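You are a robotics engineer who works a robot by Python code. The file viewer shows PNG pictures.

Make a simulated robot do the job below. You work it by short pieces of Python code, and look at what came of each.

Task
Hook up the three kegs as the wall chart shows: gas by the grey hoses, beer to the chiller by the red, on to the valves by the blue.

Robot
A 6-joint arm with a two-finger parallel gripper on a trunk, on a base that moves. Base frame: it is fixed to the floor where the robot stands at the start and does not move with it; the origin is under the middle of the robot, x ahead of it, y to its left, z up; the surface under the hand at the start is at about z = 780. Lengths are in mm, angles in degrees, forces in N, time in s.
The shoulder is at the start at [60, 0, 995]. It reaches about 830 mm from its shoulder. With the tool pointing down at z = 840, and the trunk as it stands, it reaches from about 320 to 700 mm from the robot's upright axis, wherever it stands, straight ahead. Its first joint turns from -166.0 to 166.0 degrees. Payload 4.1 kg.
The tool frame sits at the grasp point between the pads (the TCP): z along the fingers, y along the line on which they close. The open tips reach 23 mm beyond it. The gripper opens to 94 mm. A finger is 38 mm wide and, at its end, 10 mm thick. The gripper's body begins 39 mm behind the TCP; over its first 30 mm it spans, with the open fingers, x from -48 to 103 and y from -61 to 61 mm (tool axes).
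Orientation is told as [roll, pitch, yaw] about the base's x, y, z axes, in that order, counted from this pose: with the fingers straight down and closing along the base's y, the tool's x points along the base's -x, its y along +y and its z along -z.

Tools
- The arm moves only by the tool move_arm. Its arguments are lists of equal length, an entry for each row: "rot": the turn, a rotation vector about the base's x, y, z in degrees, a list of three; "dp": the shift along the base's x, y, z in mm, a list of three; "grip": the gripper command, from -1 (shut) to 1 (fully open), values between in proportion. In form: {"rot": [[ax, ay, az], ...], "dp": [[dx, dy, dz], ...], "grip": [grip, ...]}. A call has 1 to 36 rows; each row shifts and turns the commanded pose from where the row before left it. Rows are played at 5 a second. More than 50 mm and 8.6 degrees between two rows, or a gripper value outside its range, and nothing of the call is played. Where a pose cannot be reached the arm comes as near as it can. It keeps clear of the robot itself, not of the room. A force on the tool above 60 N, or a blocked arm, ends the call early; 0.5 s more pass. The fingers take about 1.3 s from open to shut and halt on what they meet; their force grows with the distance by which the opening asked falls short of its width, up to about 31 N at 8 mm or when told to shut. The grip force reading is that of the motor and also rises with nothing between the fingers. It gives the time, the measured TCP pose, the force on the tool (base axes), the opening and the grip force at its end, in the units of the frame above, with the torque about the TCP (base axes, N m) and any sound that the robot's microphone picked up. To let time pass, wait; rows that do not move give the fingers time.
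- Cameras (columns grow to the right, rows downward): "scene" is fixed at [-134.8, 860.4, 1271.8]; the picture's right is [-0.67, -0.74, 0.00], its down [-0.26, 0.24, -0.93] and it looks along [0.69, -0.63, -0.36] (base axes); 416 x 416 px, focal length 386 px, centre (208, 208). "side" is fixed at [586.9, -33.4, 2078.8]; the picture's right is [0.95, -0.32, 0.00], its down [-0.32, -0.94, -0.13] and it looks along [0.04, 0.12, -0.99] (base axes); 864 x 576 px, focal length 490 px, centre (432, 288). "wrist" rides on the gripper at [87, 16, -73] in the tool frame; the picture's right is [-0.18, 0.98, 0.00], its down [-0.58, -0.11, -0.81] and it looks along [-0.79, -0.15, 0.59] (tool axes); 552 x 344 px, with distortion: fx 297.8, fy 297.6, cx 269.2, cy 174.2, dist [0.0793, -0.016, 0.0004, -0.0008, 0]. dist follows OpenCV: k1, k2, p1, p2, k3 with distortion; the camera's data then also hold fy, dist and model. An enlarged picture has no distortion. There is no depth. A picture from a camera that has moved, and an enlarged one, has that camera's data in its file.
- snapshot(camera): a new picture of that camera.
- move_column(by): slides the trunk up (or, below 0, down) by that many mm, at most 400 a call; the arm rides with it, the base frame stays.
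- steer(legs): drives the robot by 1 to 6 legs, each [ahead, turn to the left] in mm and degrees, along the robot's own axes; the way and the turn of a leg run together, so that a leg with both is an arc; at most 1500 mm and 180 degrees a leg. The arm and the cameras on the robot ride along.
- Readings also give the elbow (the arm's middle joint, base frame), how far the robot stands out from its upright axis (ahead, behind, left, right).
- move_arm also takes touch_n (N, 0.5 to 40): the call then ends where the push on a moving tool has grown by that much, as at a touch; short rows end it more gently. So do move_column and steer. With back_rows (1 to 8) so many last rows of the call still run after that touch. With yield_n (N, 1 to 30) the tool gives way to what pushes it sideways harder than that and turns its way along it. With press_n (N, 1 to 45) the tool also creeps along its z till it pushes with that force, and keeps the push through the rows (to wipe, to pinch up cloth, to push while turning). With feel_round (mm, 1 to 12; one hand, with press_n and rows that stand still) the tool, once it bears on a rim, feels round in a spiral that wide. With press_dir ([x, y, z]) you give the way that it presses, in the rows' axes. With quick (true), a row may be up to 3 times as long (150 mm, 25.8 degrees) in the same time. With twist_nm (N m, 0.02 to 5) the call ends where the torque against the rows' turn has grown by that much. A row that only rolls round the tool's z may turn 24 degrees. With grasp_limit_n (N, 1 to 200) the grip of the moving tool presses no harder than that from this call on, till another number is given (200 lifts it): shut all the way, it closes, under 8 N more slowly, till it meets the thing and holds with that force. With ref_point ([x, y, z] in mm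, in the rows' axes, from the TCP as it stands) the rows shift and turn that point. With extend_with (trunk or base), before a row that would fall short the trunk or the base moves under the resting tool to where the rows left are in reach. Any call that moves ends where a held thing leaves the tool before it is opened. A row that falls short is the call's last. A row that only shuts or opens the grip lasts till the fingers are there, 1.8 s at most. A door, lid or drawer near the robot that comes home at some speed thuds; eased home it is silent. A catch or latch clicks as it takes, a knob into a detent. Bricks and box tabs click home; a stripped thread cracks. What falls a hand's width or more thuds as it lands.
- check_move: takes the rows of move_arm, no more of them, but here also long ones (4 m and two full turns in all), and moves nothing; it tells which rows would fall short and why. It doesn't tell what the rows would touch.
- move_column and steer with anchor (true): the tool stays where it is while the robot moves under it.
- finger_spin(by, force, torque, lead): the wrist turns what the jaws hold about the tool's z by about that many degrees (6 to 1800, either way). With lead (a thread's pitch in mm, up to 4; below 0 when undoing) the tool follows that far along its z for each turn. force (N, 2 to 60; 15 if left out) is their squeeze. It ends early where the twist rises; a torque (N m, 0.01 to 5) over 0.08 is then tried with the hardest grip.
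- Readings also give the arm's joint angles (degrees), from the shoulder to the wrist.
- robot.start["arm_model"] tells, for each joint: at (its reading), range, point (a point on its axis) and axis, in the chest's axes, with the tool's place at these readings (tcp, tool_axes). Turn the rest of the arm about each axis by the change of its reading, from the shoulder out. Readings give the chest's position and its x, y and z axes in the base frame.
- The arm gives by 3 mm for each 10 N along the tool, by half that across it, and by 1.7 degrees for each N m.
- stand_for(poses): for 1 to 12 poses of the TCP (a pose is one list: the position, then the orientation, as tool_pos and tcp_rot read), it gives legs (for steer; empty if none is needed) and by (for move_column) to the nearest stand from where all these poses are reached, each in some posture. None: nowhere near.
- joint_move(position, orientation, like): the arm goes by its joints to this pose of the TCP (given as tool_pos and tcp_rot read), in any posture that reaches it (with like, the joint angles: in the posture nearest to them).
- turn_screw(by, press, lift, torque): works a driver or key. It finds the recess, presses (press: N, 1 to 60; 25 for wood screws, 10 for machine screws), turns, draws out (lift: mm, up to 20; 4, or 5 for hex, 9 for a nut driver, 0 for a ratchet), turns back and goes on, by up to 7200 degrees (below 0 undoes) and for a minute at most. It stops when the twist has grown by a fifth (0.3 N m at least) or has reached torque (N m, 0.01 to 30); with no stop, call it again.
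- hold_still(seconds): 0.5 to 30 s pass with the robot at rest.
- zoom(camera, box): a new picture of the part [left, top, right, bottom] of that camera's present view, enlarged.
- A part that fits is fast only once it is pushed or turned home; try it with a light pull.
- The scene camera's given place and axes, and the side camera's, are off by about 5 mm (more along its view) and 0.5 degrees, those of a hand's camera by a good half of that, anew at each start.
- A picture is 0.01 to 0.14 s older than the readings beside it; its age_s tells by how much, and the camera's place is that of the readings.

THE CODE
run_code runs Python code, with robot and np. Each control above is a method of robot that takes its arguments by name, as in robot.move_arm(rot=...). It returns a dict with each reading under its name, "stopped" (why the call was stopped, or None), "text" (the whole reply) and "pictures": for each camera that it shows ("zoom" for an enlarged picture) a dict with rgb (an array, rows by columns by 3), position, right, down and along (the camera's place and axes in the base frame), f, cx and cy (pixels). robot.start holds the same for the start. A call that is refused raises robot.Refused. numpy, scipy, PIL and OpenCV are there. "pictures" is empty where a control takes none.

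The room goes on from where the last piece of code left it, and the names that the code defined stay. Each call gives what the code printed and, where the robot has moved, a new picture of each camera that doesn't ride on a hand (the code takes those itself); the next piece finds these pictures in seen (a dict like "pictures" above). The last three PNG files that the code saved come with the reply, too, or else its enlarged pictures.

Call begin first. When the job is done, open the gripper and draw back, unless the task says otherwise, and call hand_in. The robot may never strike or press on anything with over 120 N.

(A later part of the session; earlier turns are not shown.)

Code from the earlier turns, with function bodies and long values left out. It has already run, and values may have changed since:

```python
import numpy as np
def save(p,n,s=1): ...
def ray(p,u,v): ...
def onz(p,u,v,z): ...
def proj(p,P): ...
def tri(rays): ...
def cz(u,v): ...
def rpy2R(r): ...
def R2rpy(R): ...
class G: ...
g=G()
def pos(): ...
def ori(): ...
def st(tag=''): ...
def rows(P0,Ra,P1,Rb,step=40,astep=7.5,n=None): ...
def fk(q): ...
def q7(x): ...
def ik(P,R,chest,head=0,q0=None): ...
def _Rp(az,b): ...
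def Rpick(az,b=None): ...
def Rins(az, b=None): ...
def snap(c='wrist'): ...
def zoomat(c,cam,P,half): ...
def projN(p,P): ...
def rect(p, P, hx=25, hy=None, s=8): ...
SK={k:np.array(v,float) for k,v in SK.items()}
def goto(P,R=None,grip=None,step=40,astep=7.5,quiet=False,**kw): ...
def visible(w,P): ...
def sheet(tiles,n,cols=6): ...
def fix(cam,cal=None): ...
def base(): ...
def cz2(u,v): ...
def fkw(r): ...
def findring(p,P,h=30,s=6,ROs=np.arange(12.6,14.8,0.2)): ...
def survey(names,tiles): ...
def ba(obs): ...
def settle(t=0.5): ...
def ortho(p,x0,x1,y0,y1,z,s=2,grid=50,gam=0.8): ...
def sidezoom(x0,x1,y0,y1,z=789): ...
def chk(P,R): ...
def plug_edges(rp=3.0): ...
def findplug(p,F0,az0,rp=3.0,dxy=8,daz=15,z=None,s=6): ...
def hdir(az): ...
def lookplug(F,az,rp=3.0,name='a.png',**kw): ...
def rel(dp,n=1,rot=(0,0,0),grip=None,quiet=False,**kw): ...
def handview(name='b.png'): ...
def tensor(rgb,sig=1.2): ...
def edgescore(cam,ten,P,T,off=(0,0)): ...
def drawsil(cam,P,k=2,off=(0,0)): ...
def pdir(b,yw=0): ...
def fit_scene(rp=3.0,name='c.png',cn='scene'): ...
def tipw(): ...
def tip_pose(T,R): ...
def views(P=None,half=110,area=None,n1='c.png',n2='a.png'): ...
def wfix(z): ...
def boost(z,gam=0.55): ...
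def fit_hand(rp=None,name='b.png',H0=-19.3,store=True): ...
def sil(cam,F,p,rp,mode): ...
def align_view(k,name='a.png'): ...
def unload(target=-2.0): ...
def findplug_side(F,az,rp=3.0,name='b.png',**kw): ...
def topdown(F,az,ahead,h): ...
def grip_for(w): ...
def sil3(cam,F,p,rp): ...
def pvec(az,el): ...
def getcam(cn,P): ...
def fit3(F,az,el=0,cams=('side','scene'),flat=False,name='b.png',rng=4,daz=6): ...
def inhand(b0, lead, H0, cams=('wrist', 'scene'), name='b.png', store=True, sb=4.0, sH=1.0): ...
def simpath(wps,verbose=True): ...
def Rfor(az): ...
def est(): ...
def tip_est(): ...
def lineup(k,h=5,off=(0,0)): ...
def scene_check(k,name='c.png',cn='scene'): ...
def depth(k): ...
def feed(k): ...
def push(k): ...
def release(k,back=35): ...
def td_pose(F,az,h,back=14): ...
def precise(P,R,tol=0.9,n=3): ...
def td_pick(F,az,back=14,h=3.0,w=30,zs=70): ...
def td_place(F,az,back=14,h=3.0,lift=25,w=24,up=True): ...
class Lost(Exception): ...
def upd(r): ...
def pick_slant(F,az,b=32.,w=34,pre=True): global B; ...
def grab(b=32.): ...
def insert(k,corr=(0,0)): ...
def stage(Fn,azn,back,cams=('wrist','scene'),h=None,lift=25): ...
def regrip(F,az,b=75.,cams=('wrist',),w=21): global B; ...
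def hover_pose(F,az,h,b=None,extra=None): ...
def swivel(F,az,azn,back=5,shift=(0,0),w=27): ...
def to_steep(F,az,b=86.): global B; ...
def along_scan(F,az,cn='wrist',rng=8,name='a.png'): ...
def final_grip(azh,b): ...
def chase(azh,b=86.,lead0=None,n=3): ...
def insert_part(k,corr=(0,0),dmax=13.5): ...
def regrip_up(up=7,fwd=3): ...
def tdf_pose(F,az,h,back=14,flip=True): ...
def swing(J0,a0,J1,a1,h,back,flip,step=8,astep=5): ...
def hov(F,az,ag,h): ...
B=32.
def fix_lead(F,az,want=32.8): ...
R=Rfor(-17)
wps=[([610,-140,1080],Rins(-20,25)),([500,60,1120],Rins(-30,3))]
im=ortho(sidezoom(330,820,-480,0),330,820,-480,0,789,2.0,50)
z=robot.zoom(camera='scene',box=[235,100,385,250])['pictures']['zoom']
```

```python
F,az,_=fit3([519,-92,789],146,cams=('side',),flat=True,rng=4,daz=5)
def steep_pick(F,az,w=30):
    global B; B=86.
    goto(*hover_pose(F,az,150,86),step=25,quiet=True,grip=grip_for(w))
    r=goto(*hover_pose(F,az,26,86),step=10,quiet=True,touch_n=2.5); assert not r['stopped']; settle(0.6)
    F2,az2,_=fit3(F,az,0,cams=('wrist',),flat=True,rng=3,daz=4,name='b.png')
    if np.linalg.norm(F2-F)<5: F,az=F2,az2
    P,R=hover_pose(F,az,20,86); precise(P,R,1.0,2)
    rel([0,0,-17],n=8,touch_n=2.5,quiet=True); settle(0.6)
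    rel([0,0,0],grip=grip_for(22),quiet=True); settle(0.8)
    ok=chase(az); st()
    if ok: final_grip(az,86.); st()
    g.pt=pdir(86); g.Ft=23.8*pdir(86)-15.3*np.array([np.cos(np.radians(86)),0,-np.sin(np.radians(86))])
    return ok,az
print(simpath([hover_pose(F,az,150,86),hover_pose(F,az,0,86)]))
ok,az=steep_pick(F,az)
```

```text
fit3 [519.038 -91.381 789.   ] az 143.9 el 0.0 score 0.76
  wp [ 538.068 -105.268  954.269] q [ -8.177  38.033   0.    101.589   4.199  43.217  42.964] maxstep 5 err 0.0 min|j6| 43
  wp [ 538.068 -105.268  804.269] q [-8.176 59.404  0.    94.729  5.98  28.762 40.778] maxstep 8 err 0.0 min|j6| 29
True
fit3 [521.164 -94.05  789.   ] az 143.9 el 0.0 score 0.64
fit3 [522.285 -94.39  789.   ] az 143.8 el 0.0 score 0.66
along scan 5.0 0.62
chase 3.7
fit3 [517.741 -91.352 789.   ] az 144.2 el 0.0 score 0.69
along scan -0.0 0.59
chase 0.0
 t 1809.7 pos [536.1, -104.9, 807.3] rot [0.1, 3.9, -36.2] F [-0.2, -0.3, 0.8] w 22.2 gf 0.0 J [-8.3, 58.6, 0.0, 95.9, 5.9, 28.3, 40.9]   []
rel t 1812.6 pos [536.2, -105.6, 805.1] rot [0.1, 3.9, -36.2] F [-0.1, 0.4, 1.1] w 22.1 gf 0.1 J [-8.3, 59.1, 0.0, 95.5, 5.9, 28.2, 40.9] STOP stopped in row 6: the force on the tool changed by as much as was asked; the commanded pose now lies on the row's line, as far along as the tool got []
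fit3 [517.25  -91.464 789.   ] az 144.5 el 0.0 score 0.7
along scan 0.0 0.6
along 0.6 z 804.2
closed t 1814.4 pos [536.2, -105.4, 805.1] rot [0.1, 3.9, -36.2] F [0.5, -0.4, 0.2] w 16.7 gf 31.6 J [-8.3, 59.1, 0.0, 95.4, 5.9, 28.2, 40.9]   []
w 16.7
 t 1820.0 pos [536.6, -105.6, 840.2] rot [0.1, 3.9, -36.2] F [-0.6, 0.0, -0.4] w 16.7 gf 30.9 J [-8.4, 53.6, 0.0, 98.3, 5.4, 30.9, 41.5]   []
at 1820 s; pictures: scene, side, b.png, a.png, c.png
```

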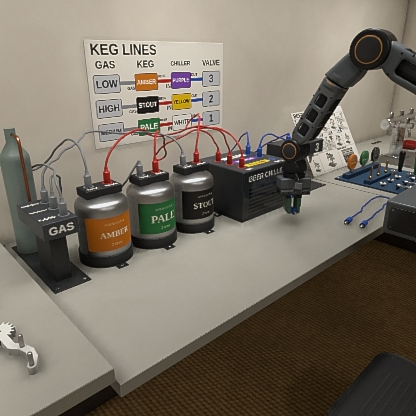

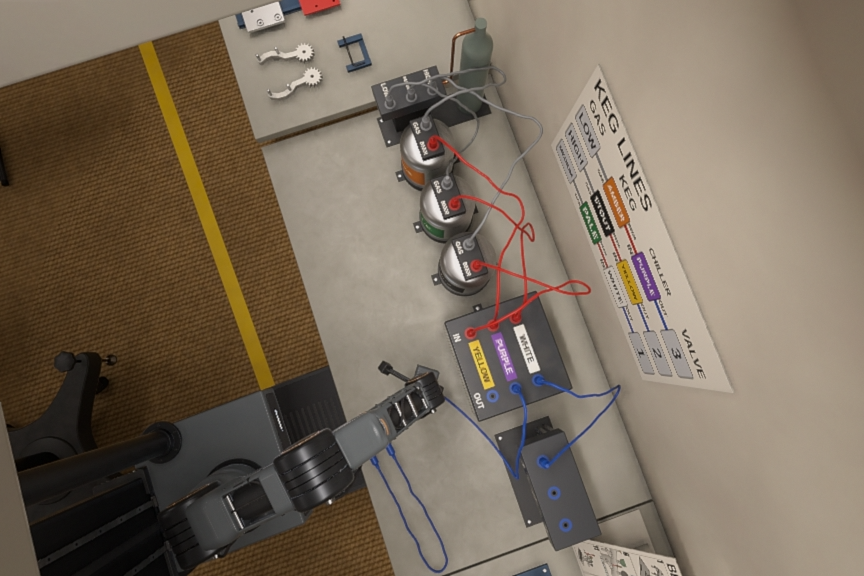

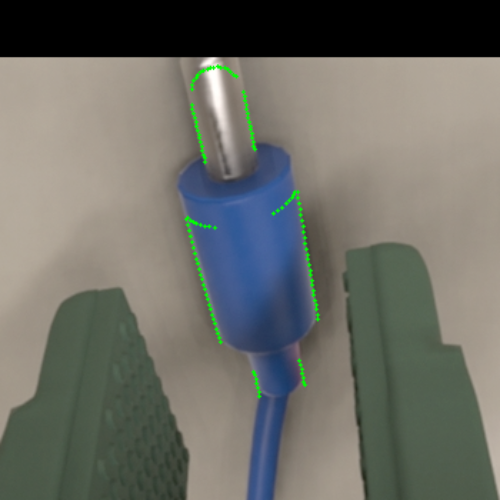

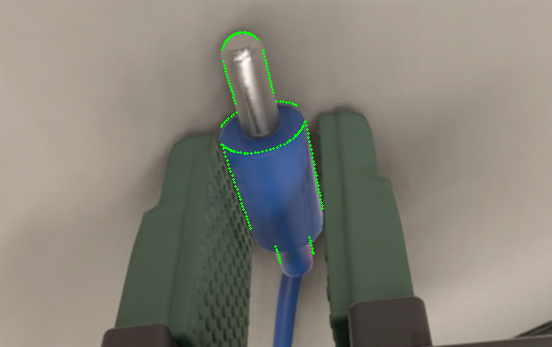

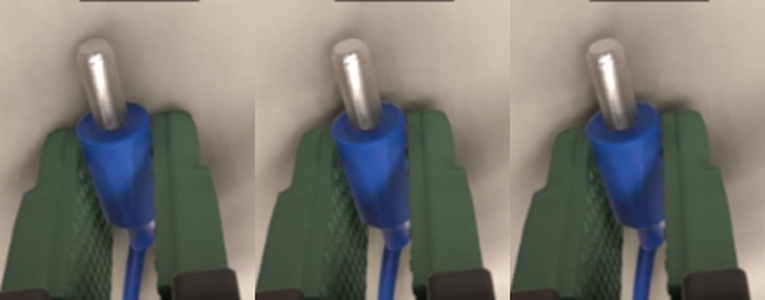

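```python
R=Rfor(3)
wps=[([530,-110,1060],Rpick(144,86)),([560,-130,1210],Rins(-15,15)),([620,-200,1310],Rins(15,35)),([680,-330,1320],Rins(10,50)),([735,-465,1270],Rins(15,65)),([790,-440,1200],Rins(15,78)),([770,-470,1110],Rins(8,86)),tip_pose(SK['V3']+[0,0,45],R),tip_pose(SK['V3']+[0,0,-19],R)]
print(simpath(wps))
r=goto(*wps[0],step=12,touch_n=2.5,quiet=True); assert not r['stopped']
for w in wps[1:4]: goto(*w,step=13,astep=4,quiet=True)
r=goto(*wps[4],step=10,astep=3,quiet=True,touch_n=2.5); settle(); st()
save(snap('side')['rgb'][250:,350:750],'a.png',2)
r=goto(*wps[5],step=10,astep=3,quiet=True,touch_n=2.5); settle(); st()
z=robot.zoom(camera='scene',box=[205,20,395,210])['pictures']['zoom']; save(z['rgb'],'c.png',2)
```

```text
wp [ 530. -110. 1060.] q [ -7.775  25.135   0.    101.329   3.423  56.372  43.608] maxstep 7 err 0.0 min|j6| 35
  wp [ 560. -130. 1210.] q [-8.195 11.909  0.    93.983 -7.215 60.64  27.792] maxstep 6 err 0.0 min|j6| 58
  wp [ 620. -200. 1310.] q [  6.134  11.194   0.     82.335  13.606  53.784 -24.177] maxstep 14 err 0.0 min|j6| 54
  wp [ 680. -330. 1320.] q [ 21.074  21.189   0.     72.334  31.955  45.037 -43.607] maxstep 7 err 0.0 min|j6| 45
  wp [ 735. -465. 1270.] q [ 34.301  44.307   0.     50.748  61.227  49.66  -74.454] maxstep 13 err 0.0 min|j6| 44
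  wp [ 790. -440. 1200.] q [  30.413   54.233    0.      51.521   89.347   42.428 -100.328] maxstep 14 err 0.0 min|j6| 42
  wp [ 770. -470. 1110.] q [  32.534   58.625    0.      63.717  119.804   45.99  -132.717] maxstep 18 err 0.0 min|j6| 43
  wp [ 725.721 -481.701 1057.1  ] q [  34.651   57.254    0.      77.04   131.391   51.138 -147.45 ] maxstep 8 err 0.0 min|j6| 48
  wp [ 725.721 -481.701  993.1  ] q [  34.651   65.813    0.      73.03   133.941   54.222 -151.655] maxstep 4 err 0.0 min|j6| 53
True
 t 1844.8 pos [736.0, -466.9, 1272.1] rot [-0.7, -65.4, 15.2] F [0.4, 0.9, -0.1] w 16.7 gf 31.2 J [34.1, 44.2, 0.0, 50.8, 61.4, 49.2, -74.6]   []
 t 1849.6 pos [789.1, -436.8, 1200.9] rot [0.5, -77.9, 15.1] F [1.1, 0.3, -0.3] w 16.7 gf 30.8 J [30.2, 53.9, 0.0, 51.9, 89.0, 42.8, -100.1]   []
at 1850 s; pictures: scene, side, a.png, c.png
```

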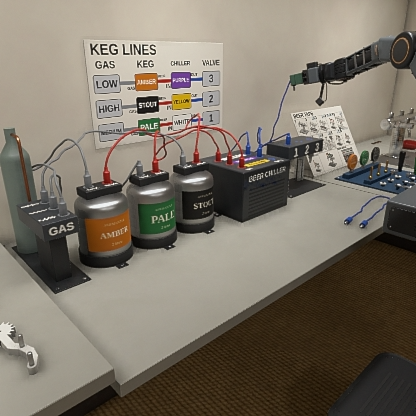

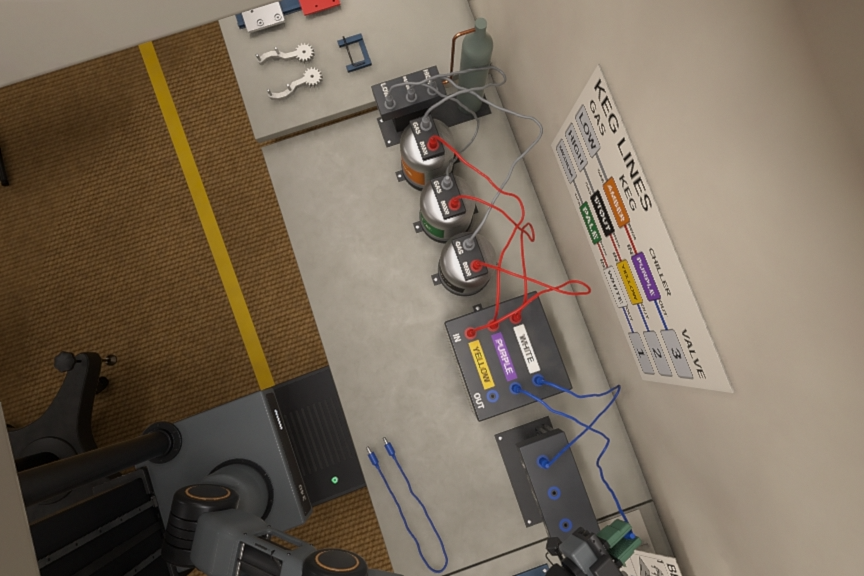

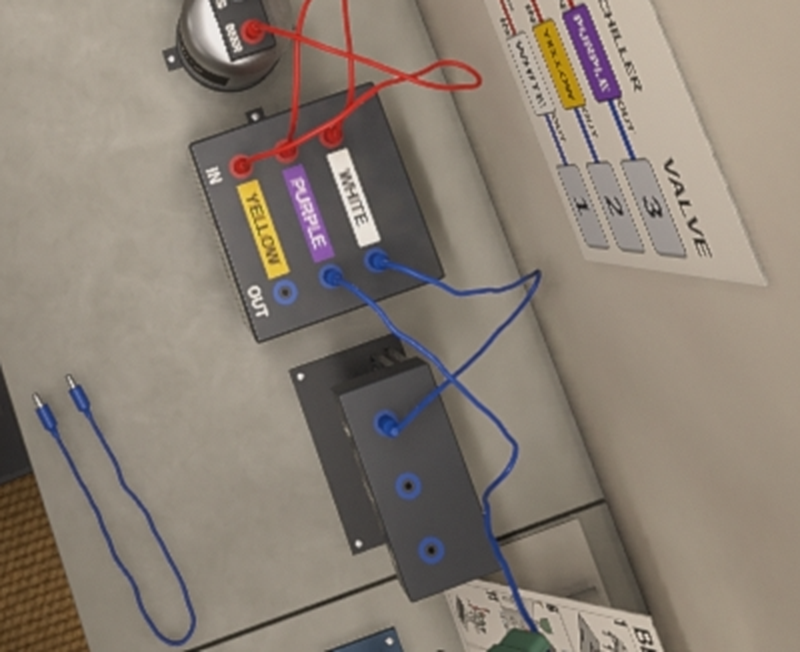

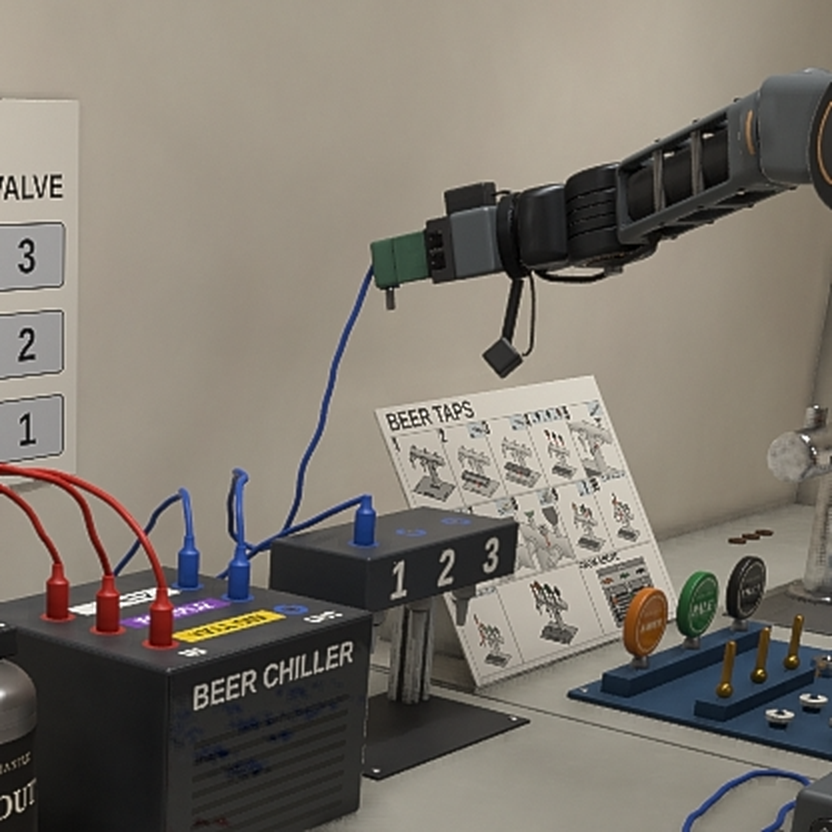

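```python
for w in wps[6:8]:
    r=goto(*w,step=10,astep=3,quiet=True,touch_n=3); assert not r['stopped']
settle(); st()
x=inhand(86,24.0,-15.3)
p=g.pt; print('margin',g.Ft@p-(19*p[0]+23*p[2]))
R=Rfor(3)
r=goto(*tip_pose(SK['V3']+[0,0,12],R),step=6,astep=2,touch_n=3,quiet=True); settle()
lineup('V3',h=3); e=scene_check('V3'); st(); print(SK['V3']-tip_est())
```

```text
t 1857.6 pos [726.8, -481.0, 1058.6] rot [-0.1, -86.0, 3.0] F [-0.5, 0.3, -0.5] w 16.7 gf 30.7 J [34.4, 57.1, 0.0, 77.2, 131.5, 51.2, -147.5]   []
inhand [24.14, -0.23, -15.14, 86.52, -0.15, -1.42, -1.02] 0.73 tip_t [41.304 -0.323 17.727]
margin 3.644330991319837
  lineup err [ 0.494  0.775 -8.183]
  lineup err [ 1.793 -0.189  0.689]
  lineup err [ 0.244 -1.172 -0.099]
  lineup err [-0.802  0.119 -0.768]
scene: socket minus tip (right,down) mm [1.607 0.953] ring 0.33 pin 0.89
 t 1863.8 pos [727.7, -481.0, 1016.7] rot [-0.6, -86.8, 3.5] F [0.0, 0.0, -0.5] w 16.7 gf 30.8 J [34.5, 63.0, 0.0, 74.6, 133.8, 54.0, -150.8]   []
[-0.857  0.069 -3.768]
at 1864 s; pictures: scene, side, b.png, c.png
```

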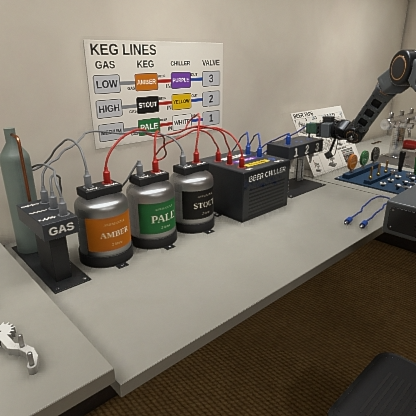

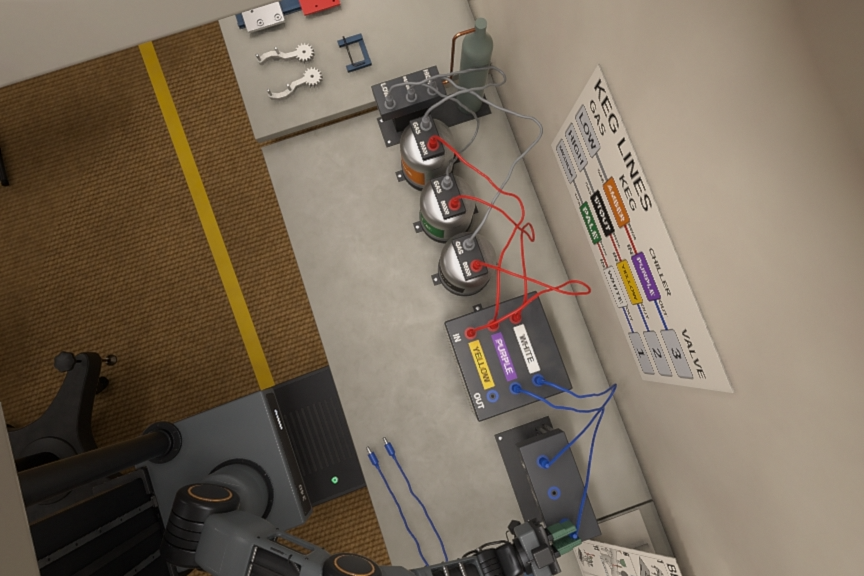

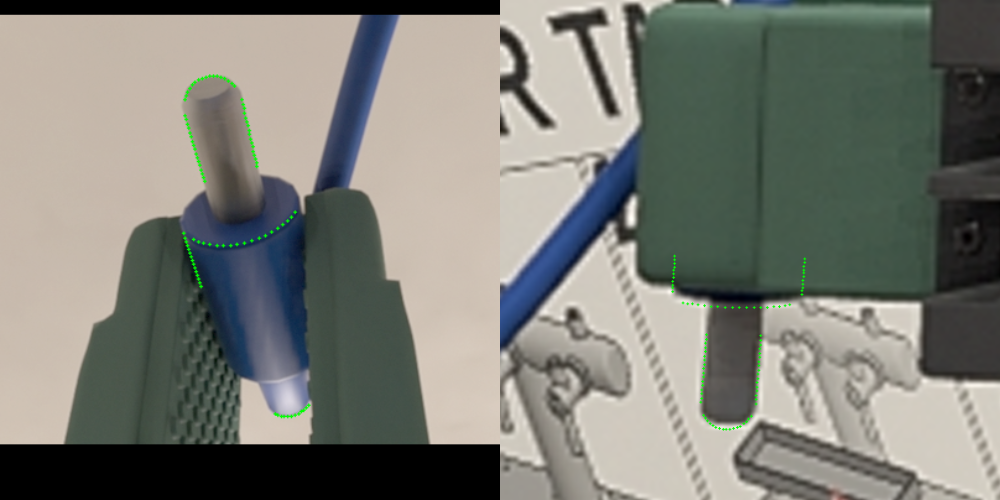

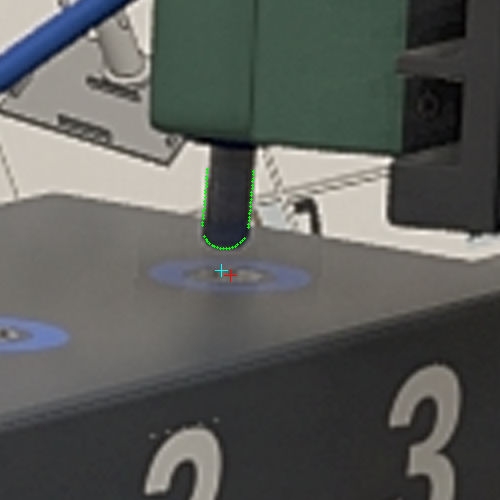

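```python
ok=insert('V3',(-1.6,-0.1))
if ok: release('V3')
save(getcam('scene',SK['V3']+[0,0,10])['rgb'],'b.png',1.5)
```

```text
entry 3.3 [0.2, 0.5, -0.2]
   d 5.1 [0.1, 0.8, 0.6];   d 7.0 [0.8, 0.4, 0.3];   d 7.7 [-0.3, -0.6, 2.5];   d 9.4 [1.8, 0.9, 2.5];   d 11.6 [1.1, 0.2, 3.1];   d 13.1 [0.3, 0.4, 5.0];   d 14.5 [0.1, -0.1, 6.7];   d 15.2 [-0.9, 0.1, 8.9];   d 14.9 [0.1, 0.8, 11.5];   d 15.2 [-0.3, -0.2, 12.6];  !! heard: snap
   d 18.2 [0.0, 0.9, 9.5];   d 18.2 [0.4, -0.1, 10.4];   d 19.4 [-0.6, 0.2, 11.1];   d 19.5 [-0.7, 1.2, 13.5];
snap True depth 19.5
pull [1.1, 1.8, -8.6] tip [ 741.865 -481.608  951.69 ]
depth under pull 19.4
released t 1891.0 pos [678.0, -485.8, 1012.2] rot [0.8, -86.5, 2.4] F [0.0, 0.1, 0.8] w 31.7 gf 0.2 J [37.8, 58.1, 0.0, 86.1, 133.1, 60.1, -154.6]   []
at 1891 s; pictures: scene, side, b.png
```

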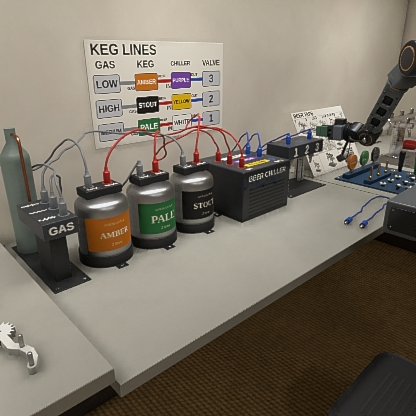

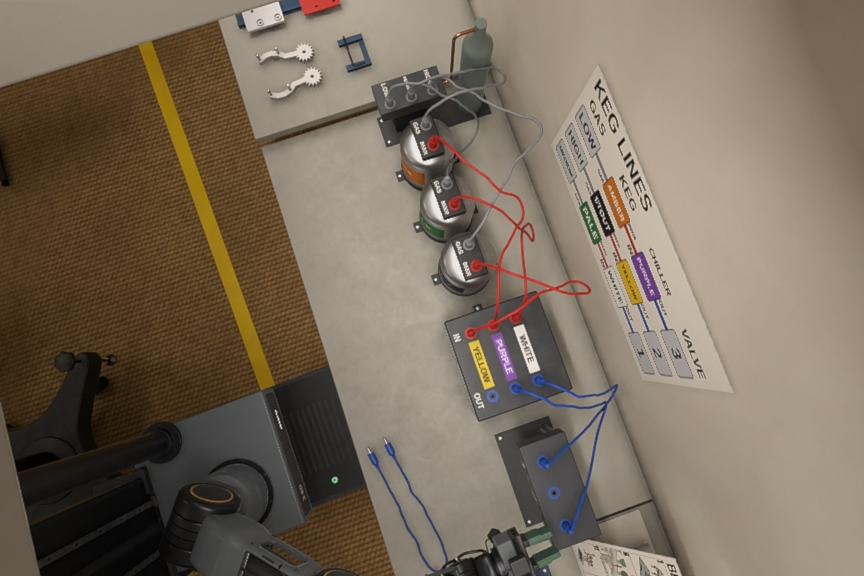

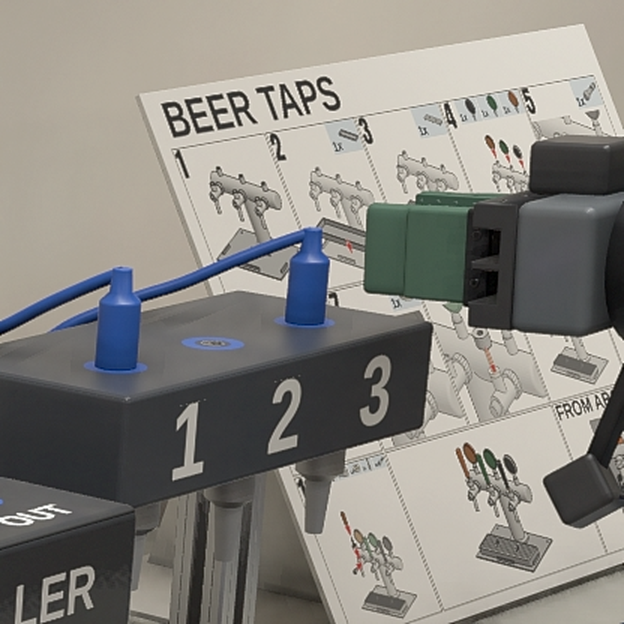

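```python
wps=[([625,-480,1070],Rins(5,86)),([570,-420,1160],Rins(12,62)),([520,-320,1150],Rins(8,25)),([470,-30,1100],Rins(-40,3))]
print(simpath(wps))
for w in wps: goto(*w,step=25,astep=4,quiet=True)
settle()
F,az,_=fit3([405,-221,789],99,cams=('side',),flat=True,rng=4,daz=5)
B=32.
wps=[([430,-190,1020],Rpick(az+10,75)),([415,-245,950],Rpick(az,45)),hover_pose(F,az,80,32),hover_pose(F,az,0,32)]
print(simpath(wps))
for w in wps[:3]: r=goto(*w,step=25,astep=6,quiet=True,grip=grip_for(32))
F,az=pick_slant(F,az,w=32)
F,az=fix_lead(F,az)
save(snap(),'b.png',1.5)
```

```text
wp [ 625. -480. 1070.] q [  41.847   44.694    0.      99.826  127.083   62.233 -152.363] maxstep 7 err 0.0 min|j6| 61
  wp [ 570. -420. 1160.] q [  40.166   18.249    0.     110.228   88.573   42.85  -117.604] maxstep 17 err 0.0 min|j6| 43
  wp [ 520. -320. 1150.] q [ 22.885   6.558   0.    113.02   18.726  39.758 -41.363] maxstep 22 err 0.0 min|j6| 33
  wp [ 470.  -30. 1100.] q [-22.497  13.852   0.    109.871  -3.307  55.007  66.163] maxstep 19 err 0.0 min|j6| 39
True
fit3 [ 405.032 -220.46   789.   ] az 100.7 el 0.0 score 0.74
  wp [ 430. -190. 1020.] q [  8.212  15.707   0.    125.291  18.214  47.427  49.485] maxstep 8 err 0.0 min|j6| 47
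  wp [ 415. -245.  950.] q [ 28.445  37.153   0.    118.184  39.351  62.371  21.966] maxstep 9 err 0.0 min|j6| 50
  wp [ 410.953 -251.677  888.301] q [ 32.342  53.919   0.    109.153  42.745  69.858  13.468] maxstep 8 err 0.0 min|j6| 66
  wp [ 410.953 -251.677  808.301] q [ 32.343  67.627   0.    100.648  44.193  66.08    9.607] maxstep 7 err 0.0 min|j6| 66
True
fit3 [ 404.812 -220.855  789.   ] az 100.2 el 0.0 score 0.75
fit3 [ 404.423 -221.714  789.   ] az 100.1 el 0.0 score 0.74
rel t 1915.2 pos [409.8, -252.7, 807.8] rot [0.1, 58.2, -79.9] F [-0.2, 0.8, 0.3] w 31.7 gf 0.1 J [32.6, 67.8, 0.0, 101.0, 44.7, 65.8, 9.2] STOP stopped in row 16: the force on the tool changed by as much as was asked; the commanded pose now lies on the row's line, as far along as the tool got []
down t 1915.7 pos [410.2, -251.4, 808.0] rot [0.1, 58.2, -79.9] F [0.5, -0.6, 0.5] w 31.7 gf 0.1 J [32.6, 67.7, 0.0, 101.3, 44.8, 65.7, 9.1]   []
fit3 [ 404.678 -220.995  789.   ] az 100.4 el 0.0 score 0.73
lead err -1.0
fit3 [ 404.365 -221.799  789.   ] az 100.4 el 0.0 score 0.73
lead err 0.5
at 1917 s; pictures: scene, side, a.png, b.png
```

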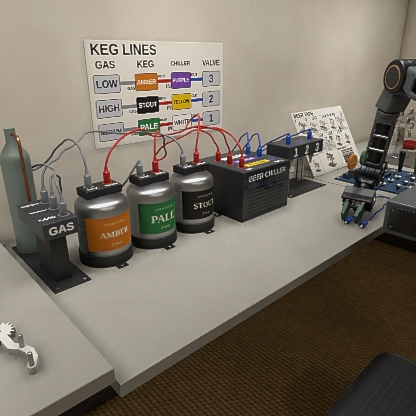

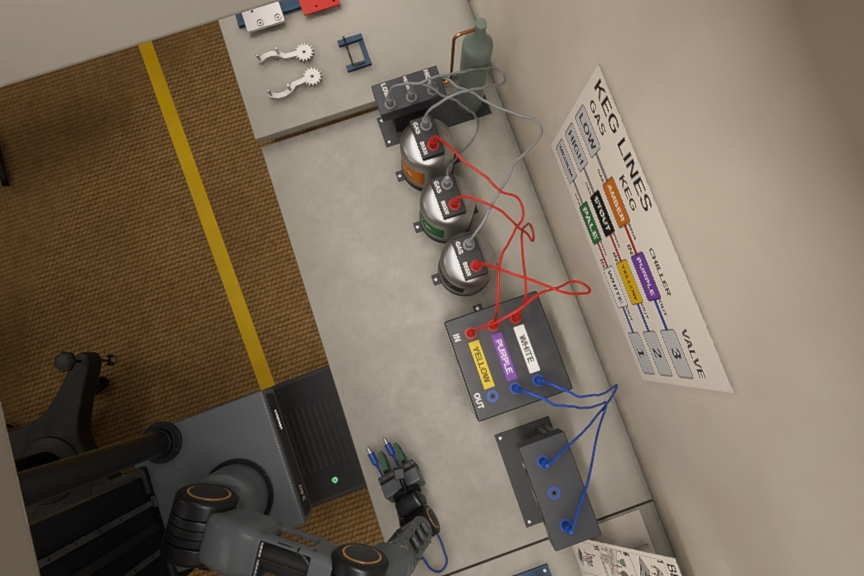

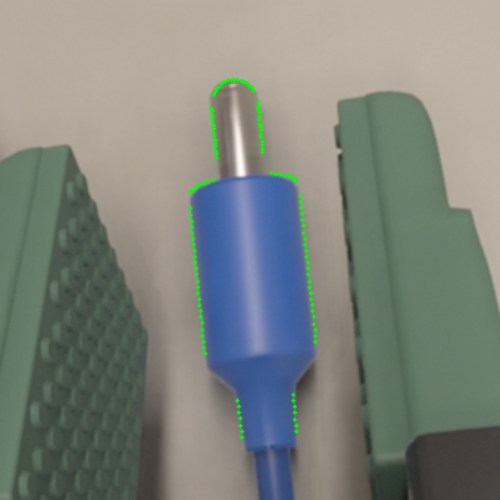

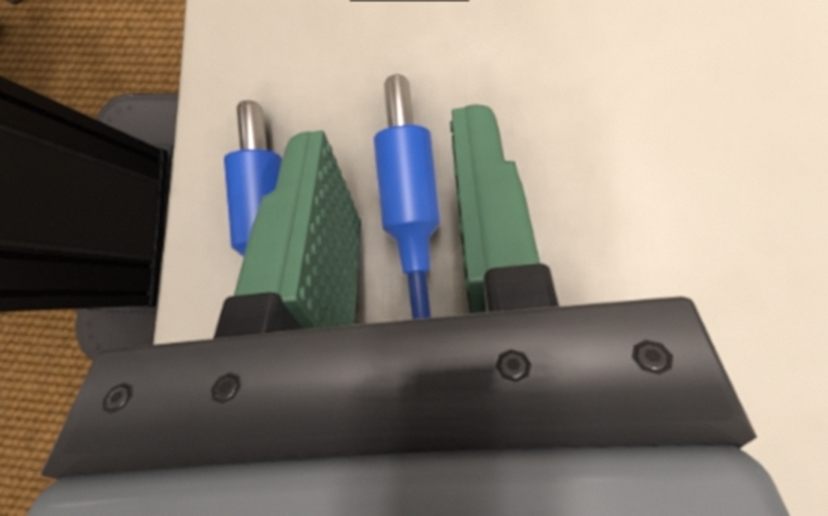

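```python
rel([0,0,0.3],grip=g.grip,quiet=True); rel([0,0,0],grip=-1,quiet=True); settle(); st('closed')
rel([0,0,10],n=4,quiet=True); settle()
goto([500,-255,820],Rpick(96,32),step=6,astep=2,quiet=True); settle()
goto([585,-255,822],Rpick(92,32),step=6,astep=2,quiet=True); settle(1.0); st()
z=robot.zoom(camera='scene',box=[255,110,405,260])['pictures']['zoom']; save(z['rgb'],'c.png',2)
save(snap(),'a.png',1.5)
```

```text
closed t 1918.6 pos [410.1, -254.6, 808.5] rot [0.1, 58.2, -79.9] F [0.2, 0.7, 0.1] w 16.3 gf 30.9 J [32.7, 67.8, 0.0, 101.1, 44.6, 65.8, 9.1]   []
 t 1928.8 pos [586.0, -254.3, 820.8] rot [0.2, 58.3, -87.8] F [0.3, -0.2, -0.8] w 16.3 gf 30.6 J [24.5, 79.4, 0.0, 63.8, 52.1, 78.1, 33.7]   []
at 1929 s; pictures: scene, side, c.png, a.png
```

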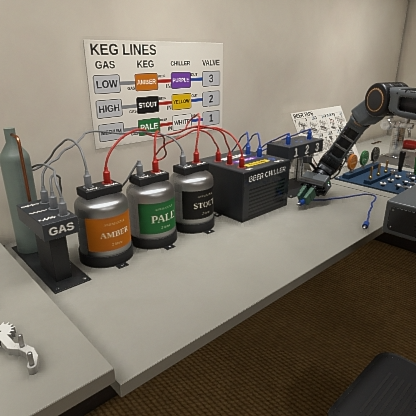

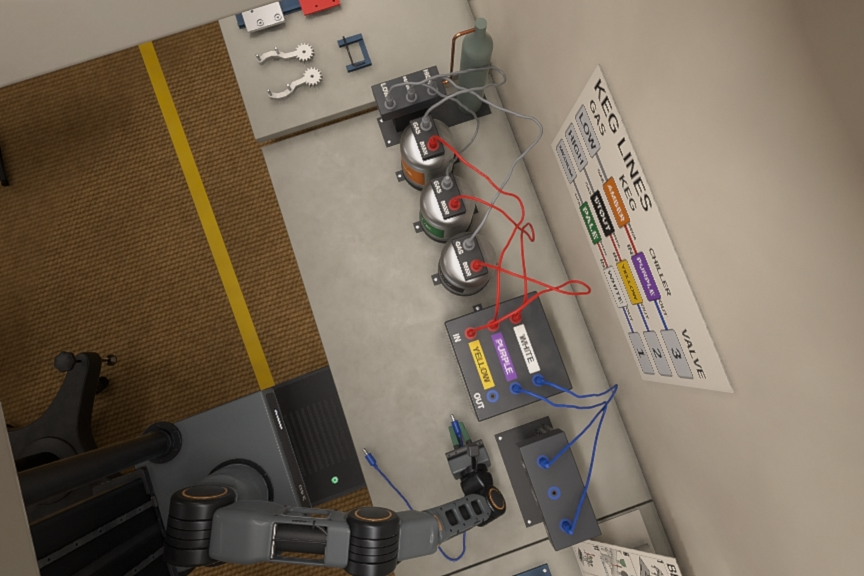

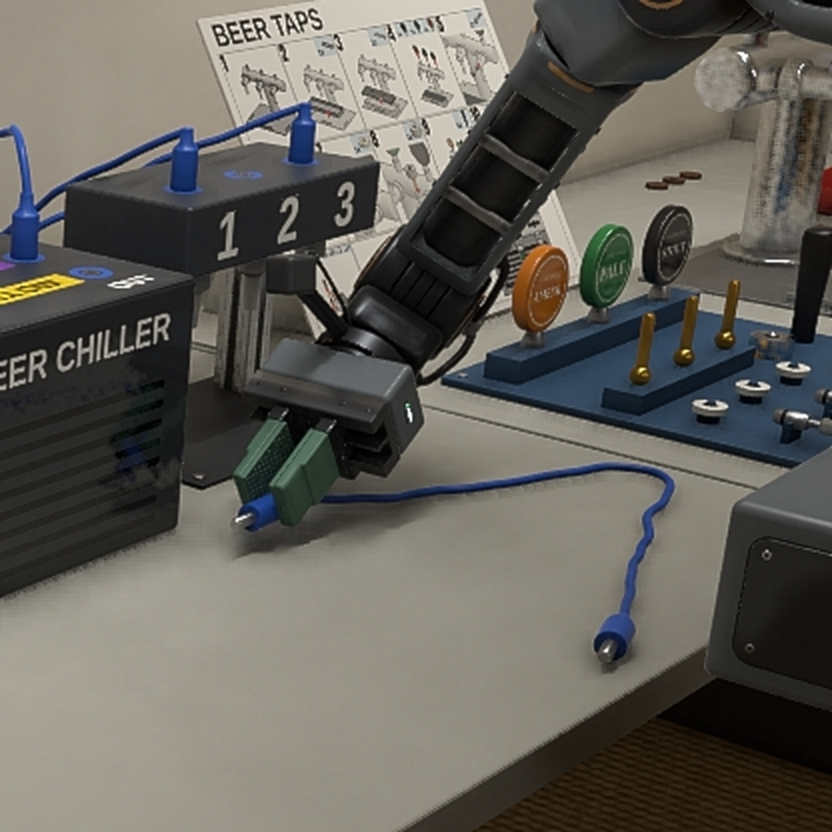

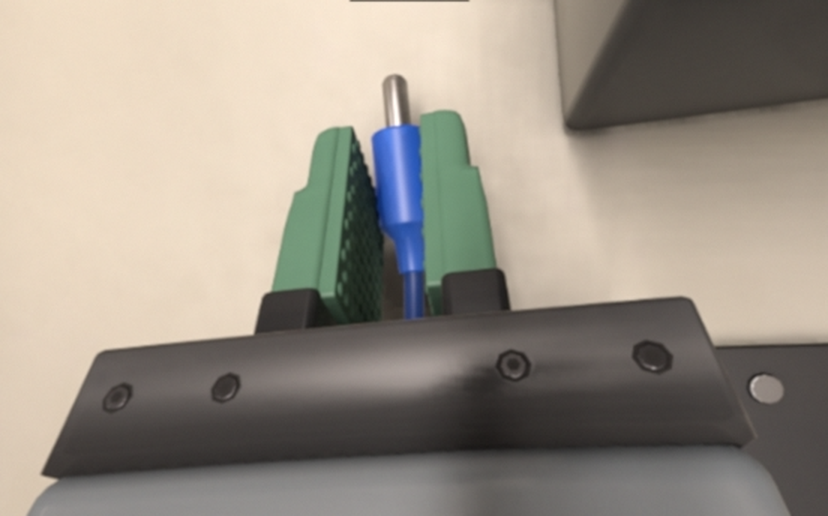

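```python
goto([570,-255,812],Rpick(92,32),step=5,astep=2,quiet=True)
rel([0,0,-5],n=5,touch_n=2.0,quiet=True); settle()
rel([0,0,0],grip=grip_for(24),quiet=True); settle(1.0)
rel([0,0,0],grip=grip_for(32),quiet=True); settle(1.0); a=snap()
rel([0,-10,60],n=6,quiet=True)
goto([540,-230,980],Rpick(100,60),step=20,quiet=True)
goto([520,-20,1080],Rpick(110,88),step=25,quiet=True); settle()
im=ortho(sidezoom(300,700,-600,-120),300,700,-600,-120,789,2.0,50); save(im,'a.png')
```

```text
at 1942 s; pictures: scene, side, a.png
```

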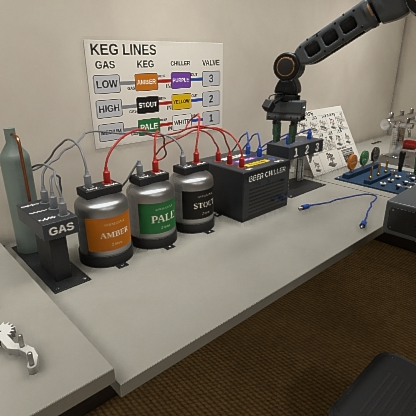

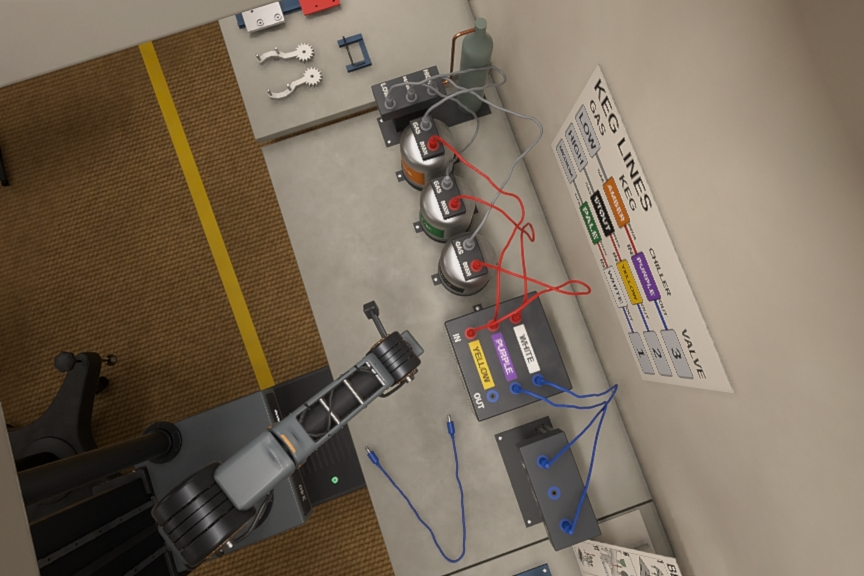

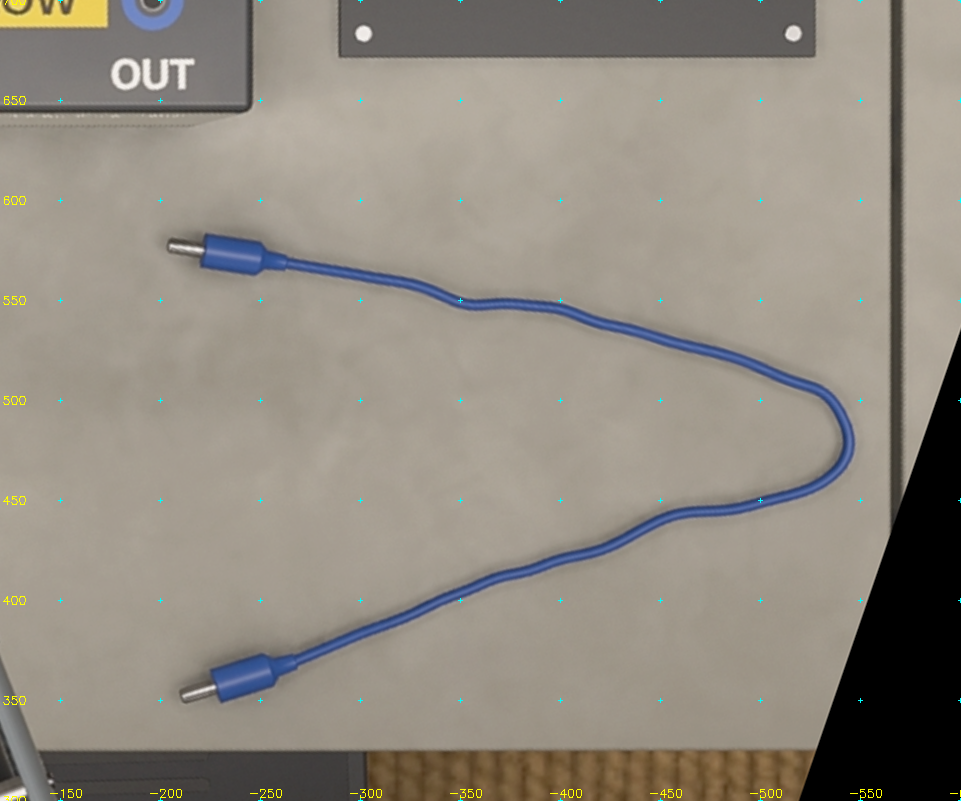

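```python
F,az,_=fit3([357,-227,789],107,cams=('side',),flat=True,rng=4,daz=5)
wps=[([420,-200,1000],Rpick(az,90)),td_pose(F,az,70,10),td_pose(F,az,1,10)]
print(simpath(wps))
goto(*wps[0],step=25,quiet=True,grip=grip_for(30))
td_pick(F,az,back=10,h=1.0,w=30)
save(snap(),'a.png',1.5)
```

```text
fit3 [ 356.914 -226.77   789.   ] az 107.0 el 0.0 score 0.75
  wp [ 420. -200. 1000.] q [  3.063  13.865   0.    131.519  -0.012  34.602  71.698] maxstep 8 err 0.0 min|j6| 35
  wp [ 359.845 -236.33   873.   ] q [ 10.952  33.168   0.    140.474  -0.07    6.343  63.868] maxstep 10 err 0.0 min|j6| 6
  wp [ 359.845 -236.33   804.   ] q [ 10.954  48.418   0.    134.865   0.139  -3.298  63.658] maxstep 8 err 0.0 min|j6| 1
True
picked t 1952.4 pos [359.2, -235.6, 804.0] rot [-0.1, 0.0, -73.1] F [0.1, -0.1, -0.6] w 16.6 gf 30.8 J [10.7, 48.7, 0.0, 135.1, 0.8, -3.7, 63.2]   []
at 1952 s; pictures: scene, side, b.png, a.png
```

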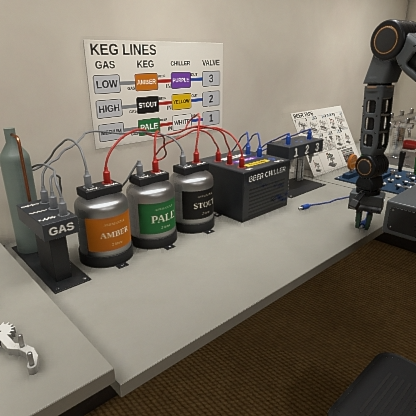

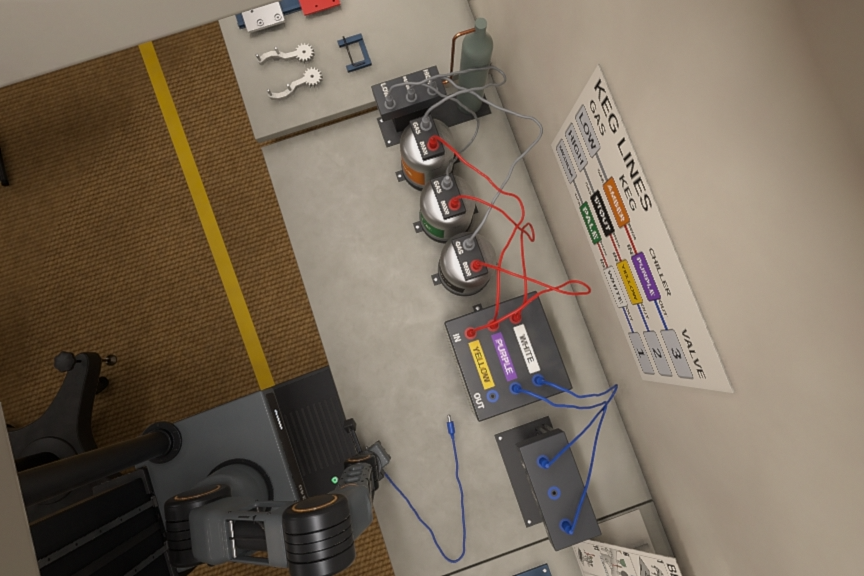

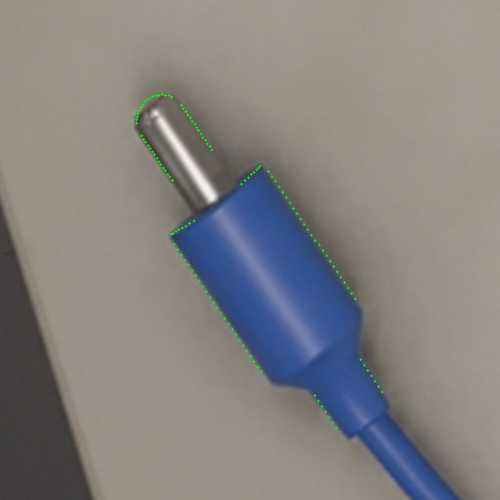

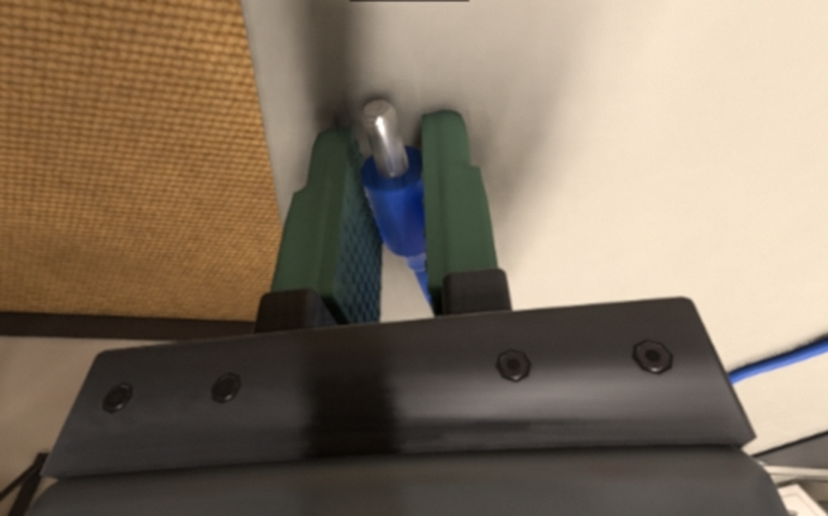

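```python
td_place([520,-210,789],83,back=10,h=1.0,lift=8,w=24)
goto([520,-20,1080],Rpick(100,88),step=25,quiet=True); settle()
im=ortho(sidezoom(300,700,-600,-120),300,700,-600,-120,789,2.0,50); save(im,'a.png')
```

```text
placed t 1959.6 pos [517.7, -219.6, 805.0] rot [-0.1, -0.3, -97.0] F [0.2, -1.0, -0.4] w 23.6 gf 0.1 J [5.0, 56.2, 0.0, 103.4, -1.1, 20.5, 94.6]   []
at 1965 s; pictures: scene, side, a.png
```

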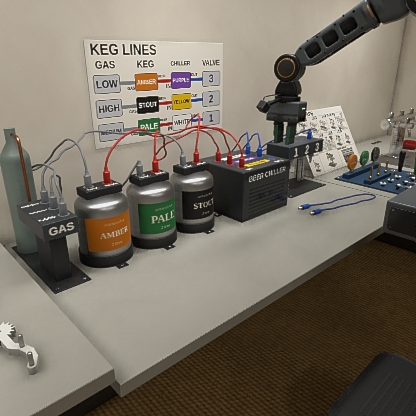

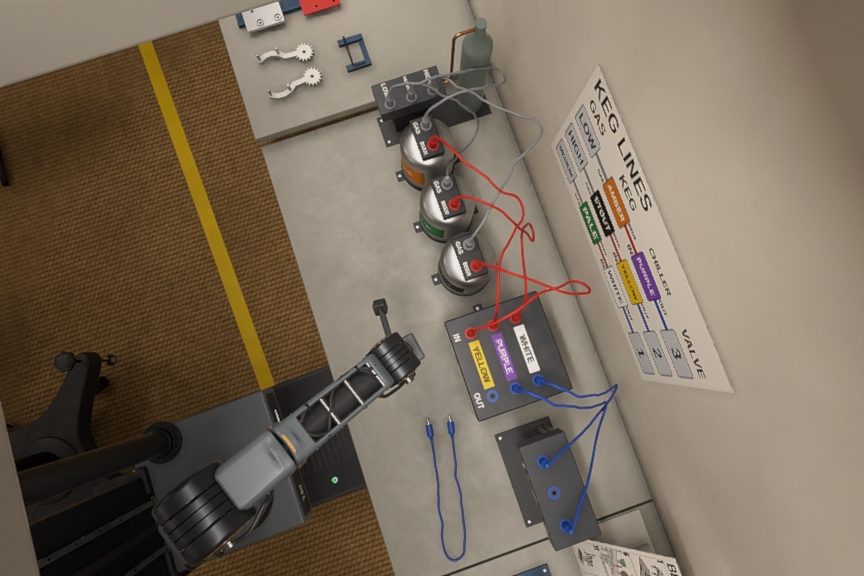

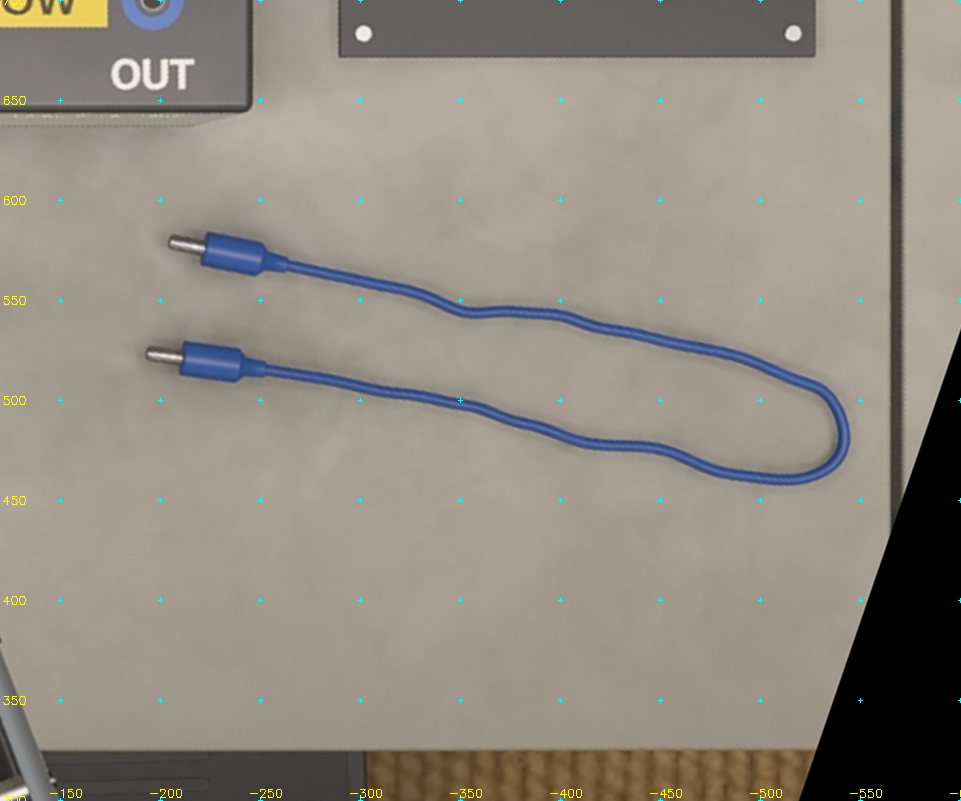

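```python
F,az,_=fit3([576,-221,789],79,cams=('side',),flat=True,rng=4,daz=5)
B=32.
wps=[([550,-190,1020],Rpick(az+10,75)),([560,-245,950],Rpick(az,45)),hover_pose(F,az,80,32),hover_pose(F,az,0,32)]
print(simpath(wps))
for w in wps[:3]: r=goto(*w,step=25,astep=6,quiet=True,grip=grip_for(32))
F,az=pick_slant(F,az,w=32)
F,az=fix_lead(F,az)
save(snap(),'c.png',1.2)
```

```text
fit3 [ 576.029 -221.354  789.   ] az 78.6 el 0.0 score 0.79
  wp [ 550. -190. 1020.] q [  7.153  30.205   0.    102.071  19.553  50.454  73.135] maxstep 7 err 0.0 min|j6| 50
  wp [ 560. -245.  950.] q [23.211 46.791  0.    97.247 53.512 59.987 41.877] maxstep 10 err 0.0 min|j6| 51
  wp [ 569.765 -252.504  888.301] q [26.444 62.158  0.    87.063 62.024 69.151 32.189] maxstep 8 err 0.0 min|j6| 64
  wp [ 569.765 -252.504  808.301] q [26.444 74.908  0.    78.005 63.328 67.456 28.658] maxstep 7 err 0.0 min|j6| 67
True
fit3 [ 574.213 -223.187  789.   ] az 78.6 el 0.0 score 0.78
fit3 [ 574.129 -222.293  789.   ] az 78.5 el 0.0 score 0.79
rel t 1979.3 pos [567.9, -251.3, 808.3] rot [0.4, 58.1, -101.0] F [-0.9, 0.8, 0.1] w 31.9 gf 0.0 J [26.2, 74.8, 0.0, 78.7, 63.7, 67.2, 27.8] STOP stopped in row 16: the force on the tool changed by as much as was asked; the commanded pose now lies on the row's line, as far along as the tool got []
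down t 1979.8 pos [567.9, -251.3, 808.4] rot [0.4, 58.1, -101.0] F [-0.6, -0.2, 0.3] w 31.9 gf 0.2 J [26.2, 74.8, 0.0, 78.8, 63.7, 67.2, 27.8]   []
fit3 [ 574.918 -222.425  789.   ] az 78.6 el 0.0 score 0.78
lead err -1.9
fit3 [ 575.198 -221.694  789.   ] az 78.6 el 0.0 score 0.78
lead err 0.6
at 1981 s; pictures: scene, side, b.png, a.png, c.png
```

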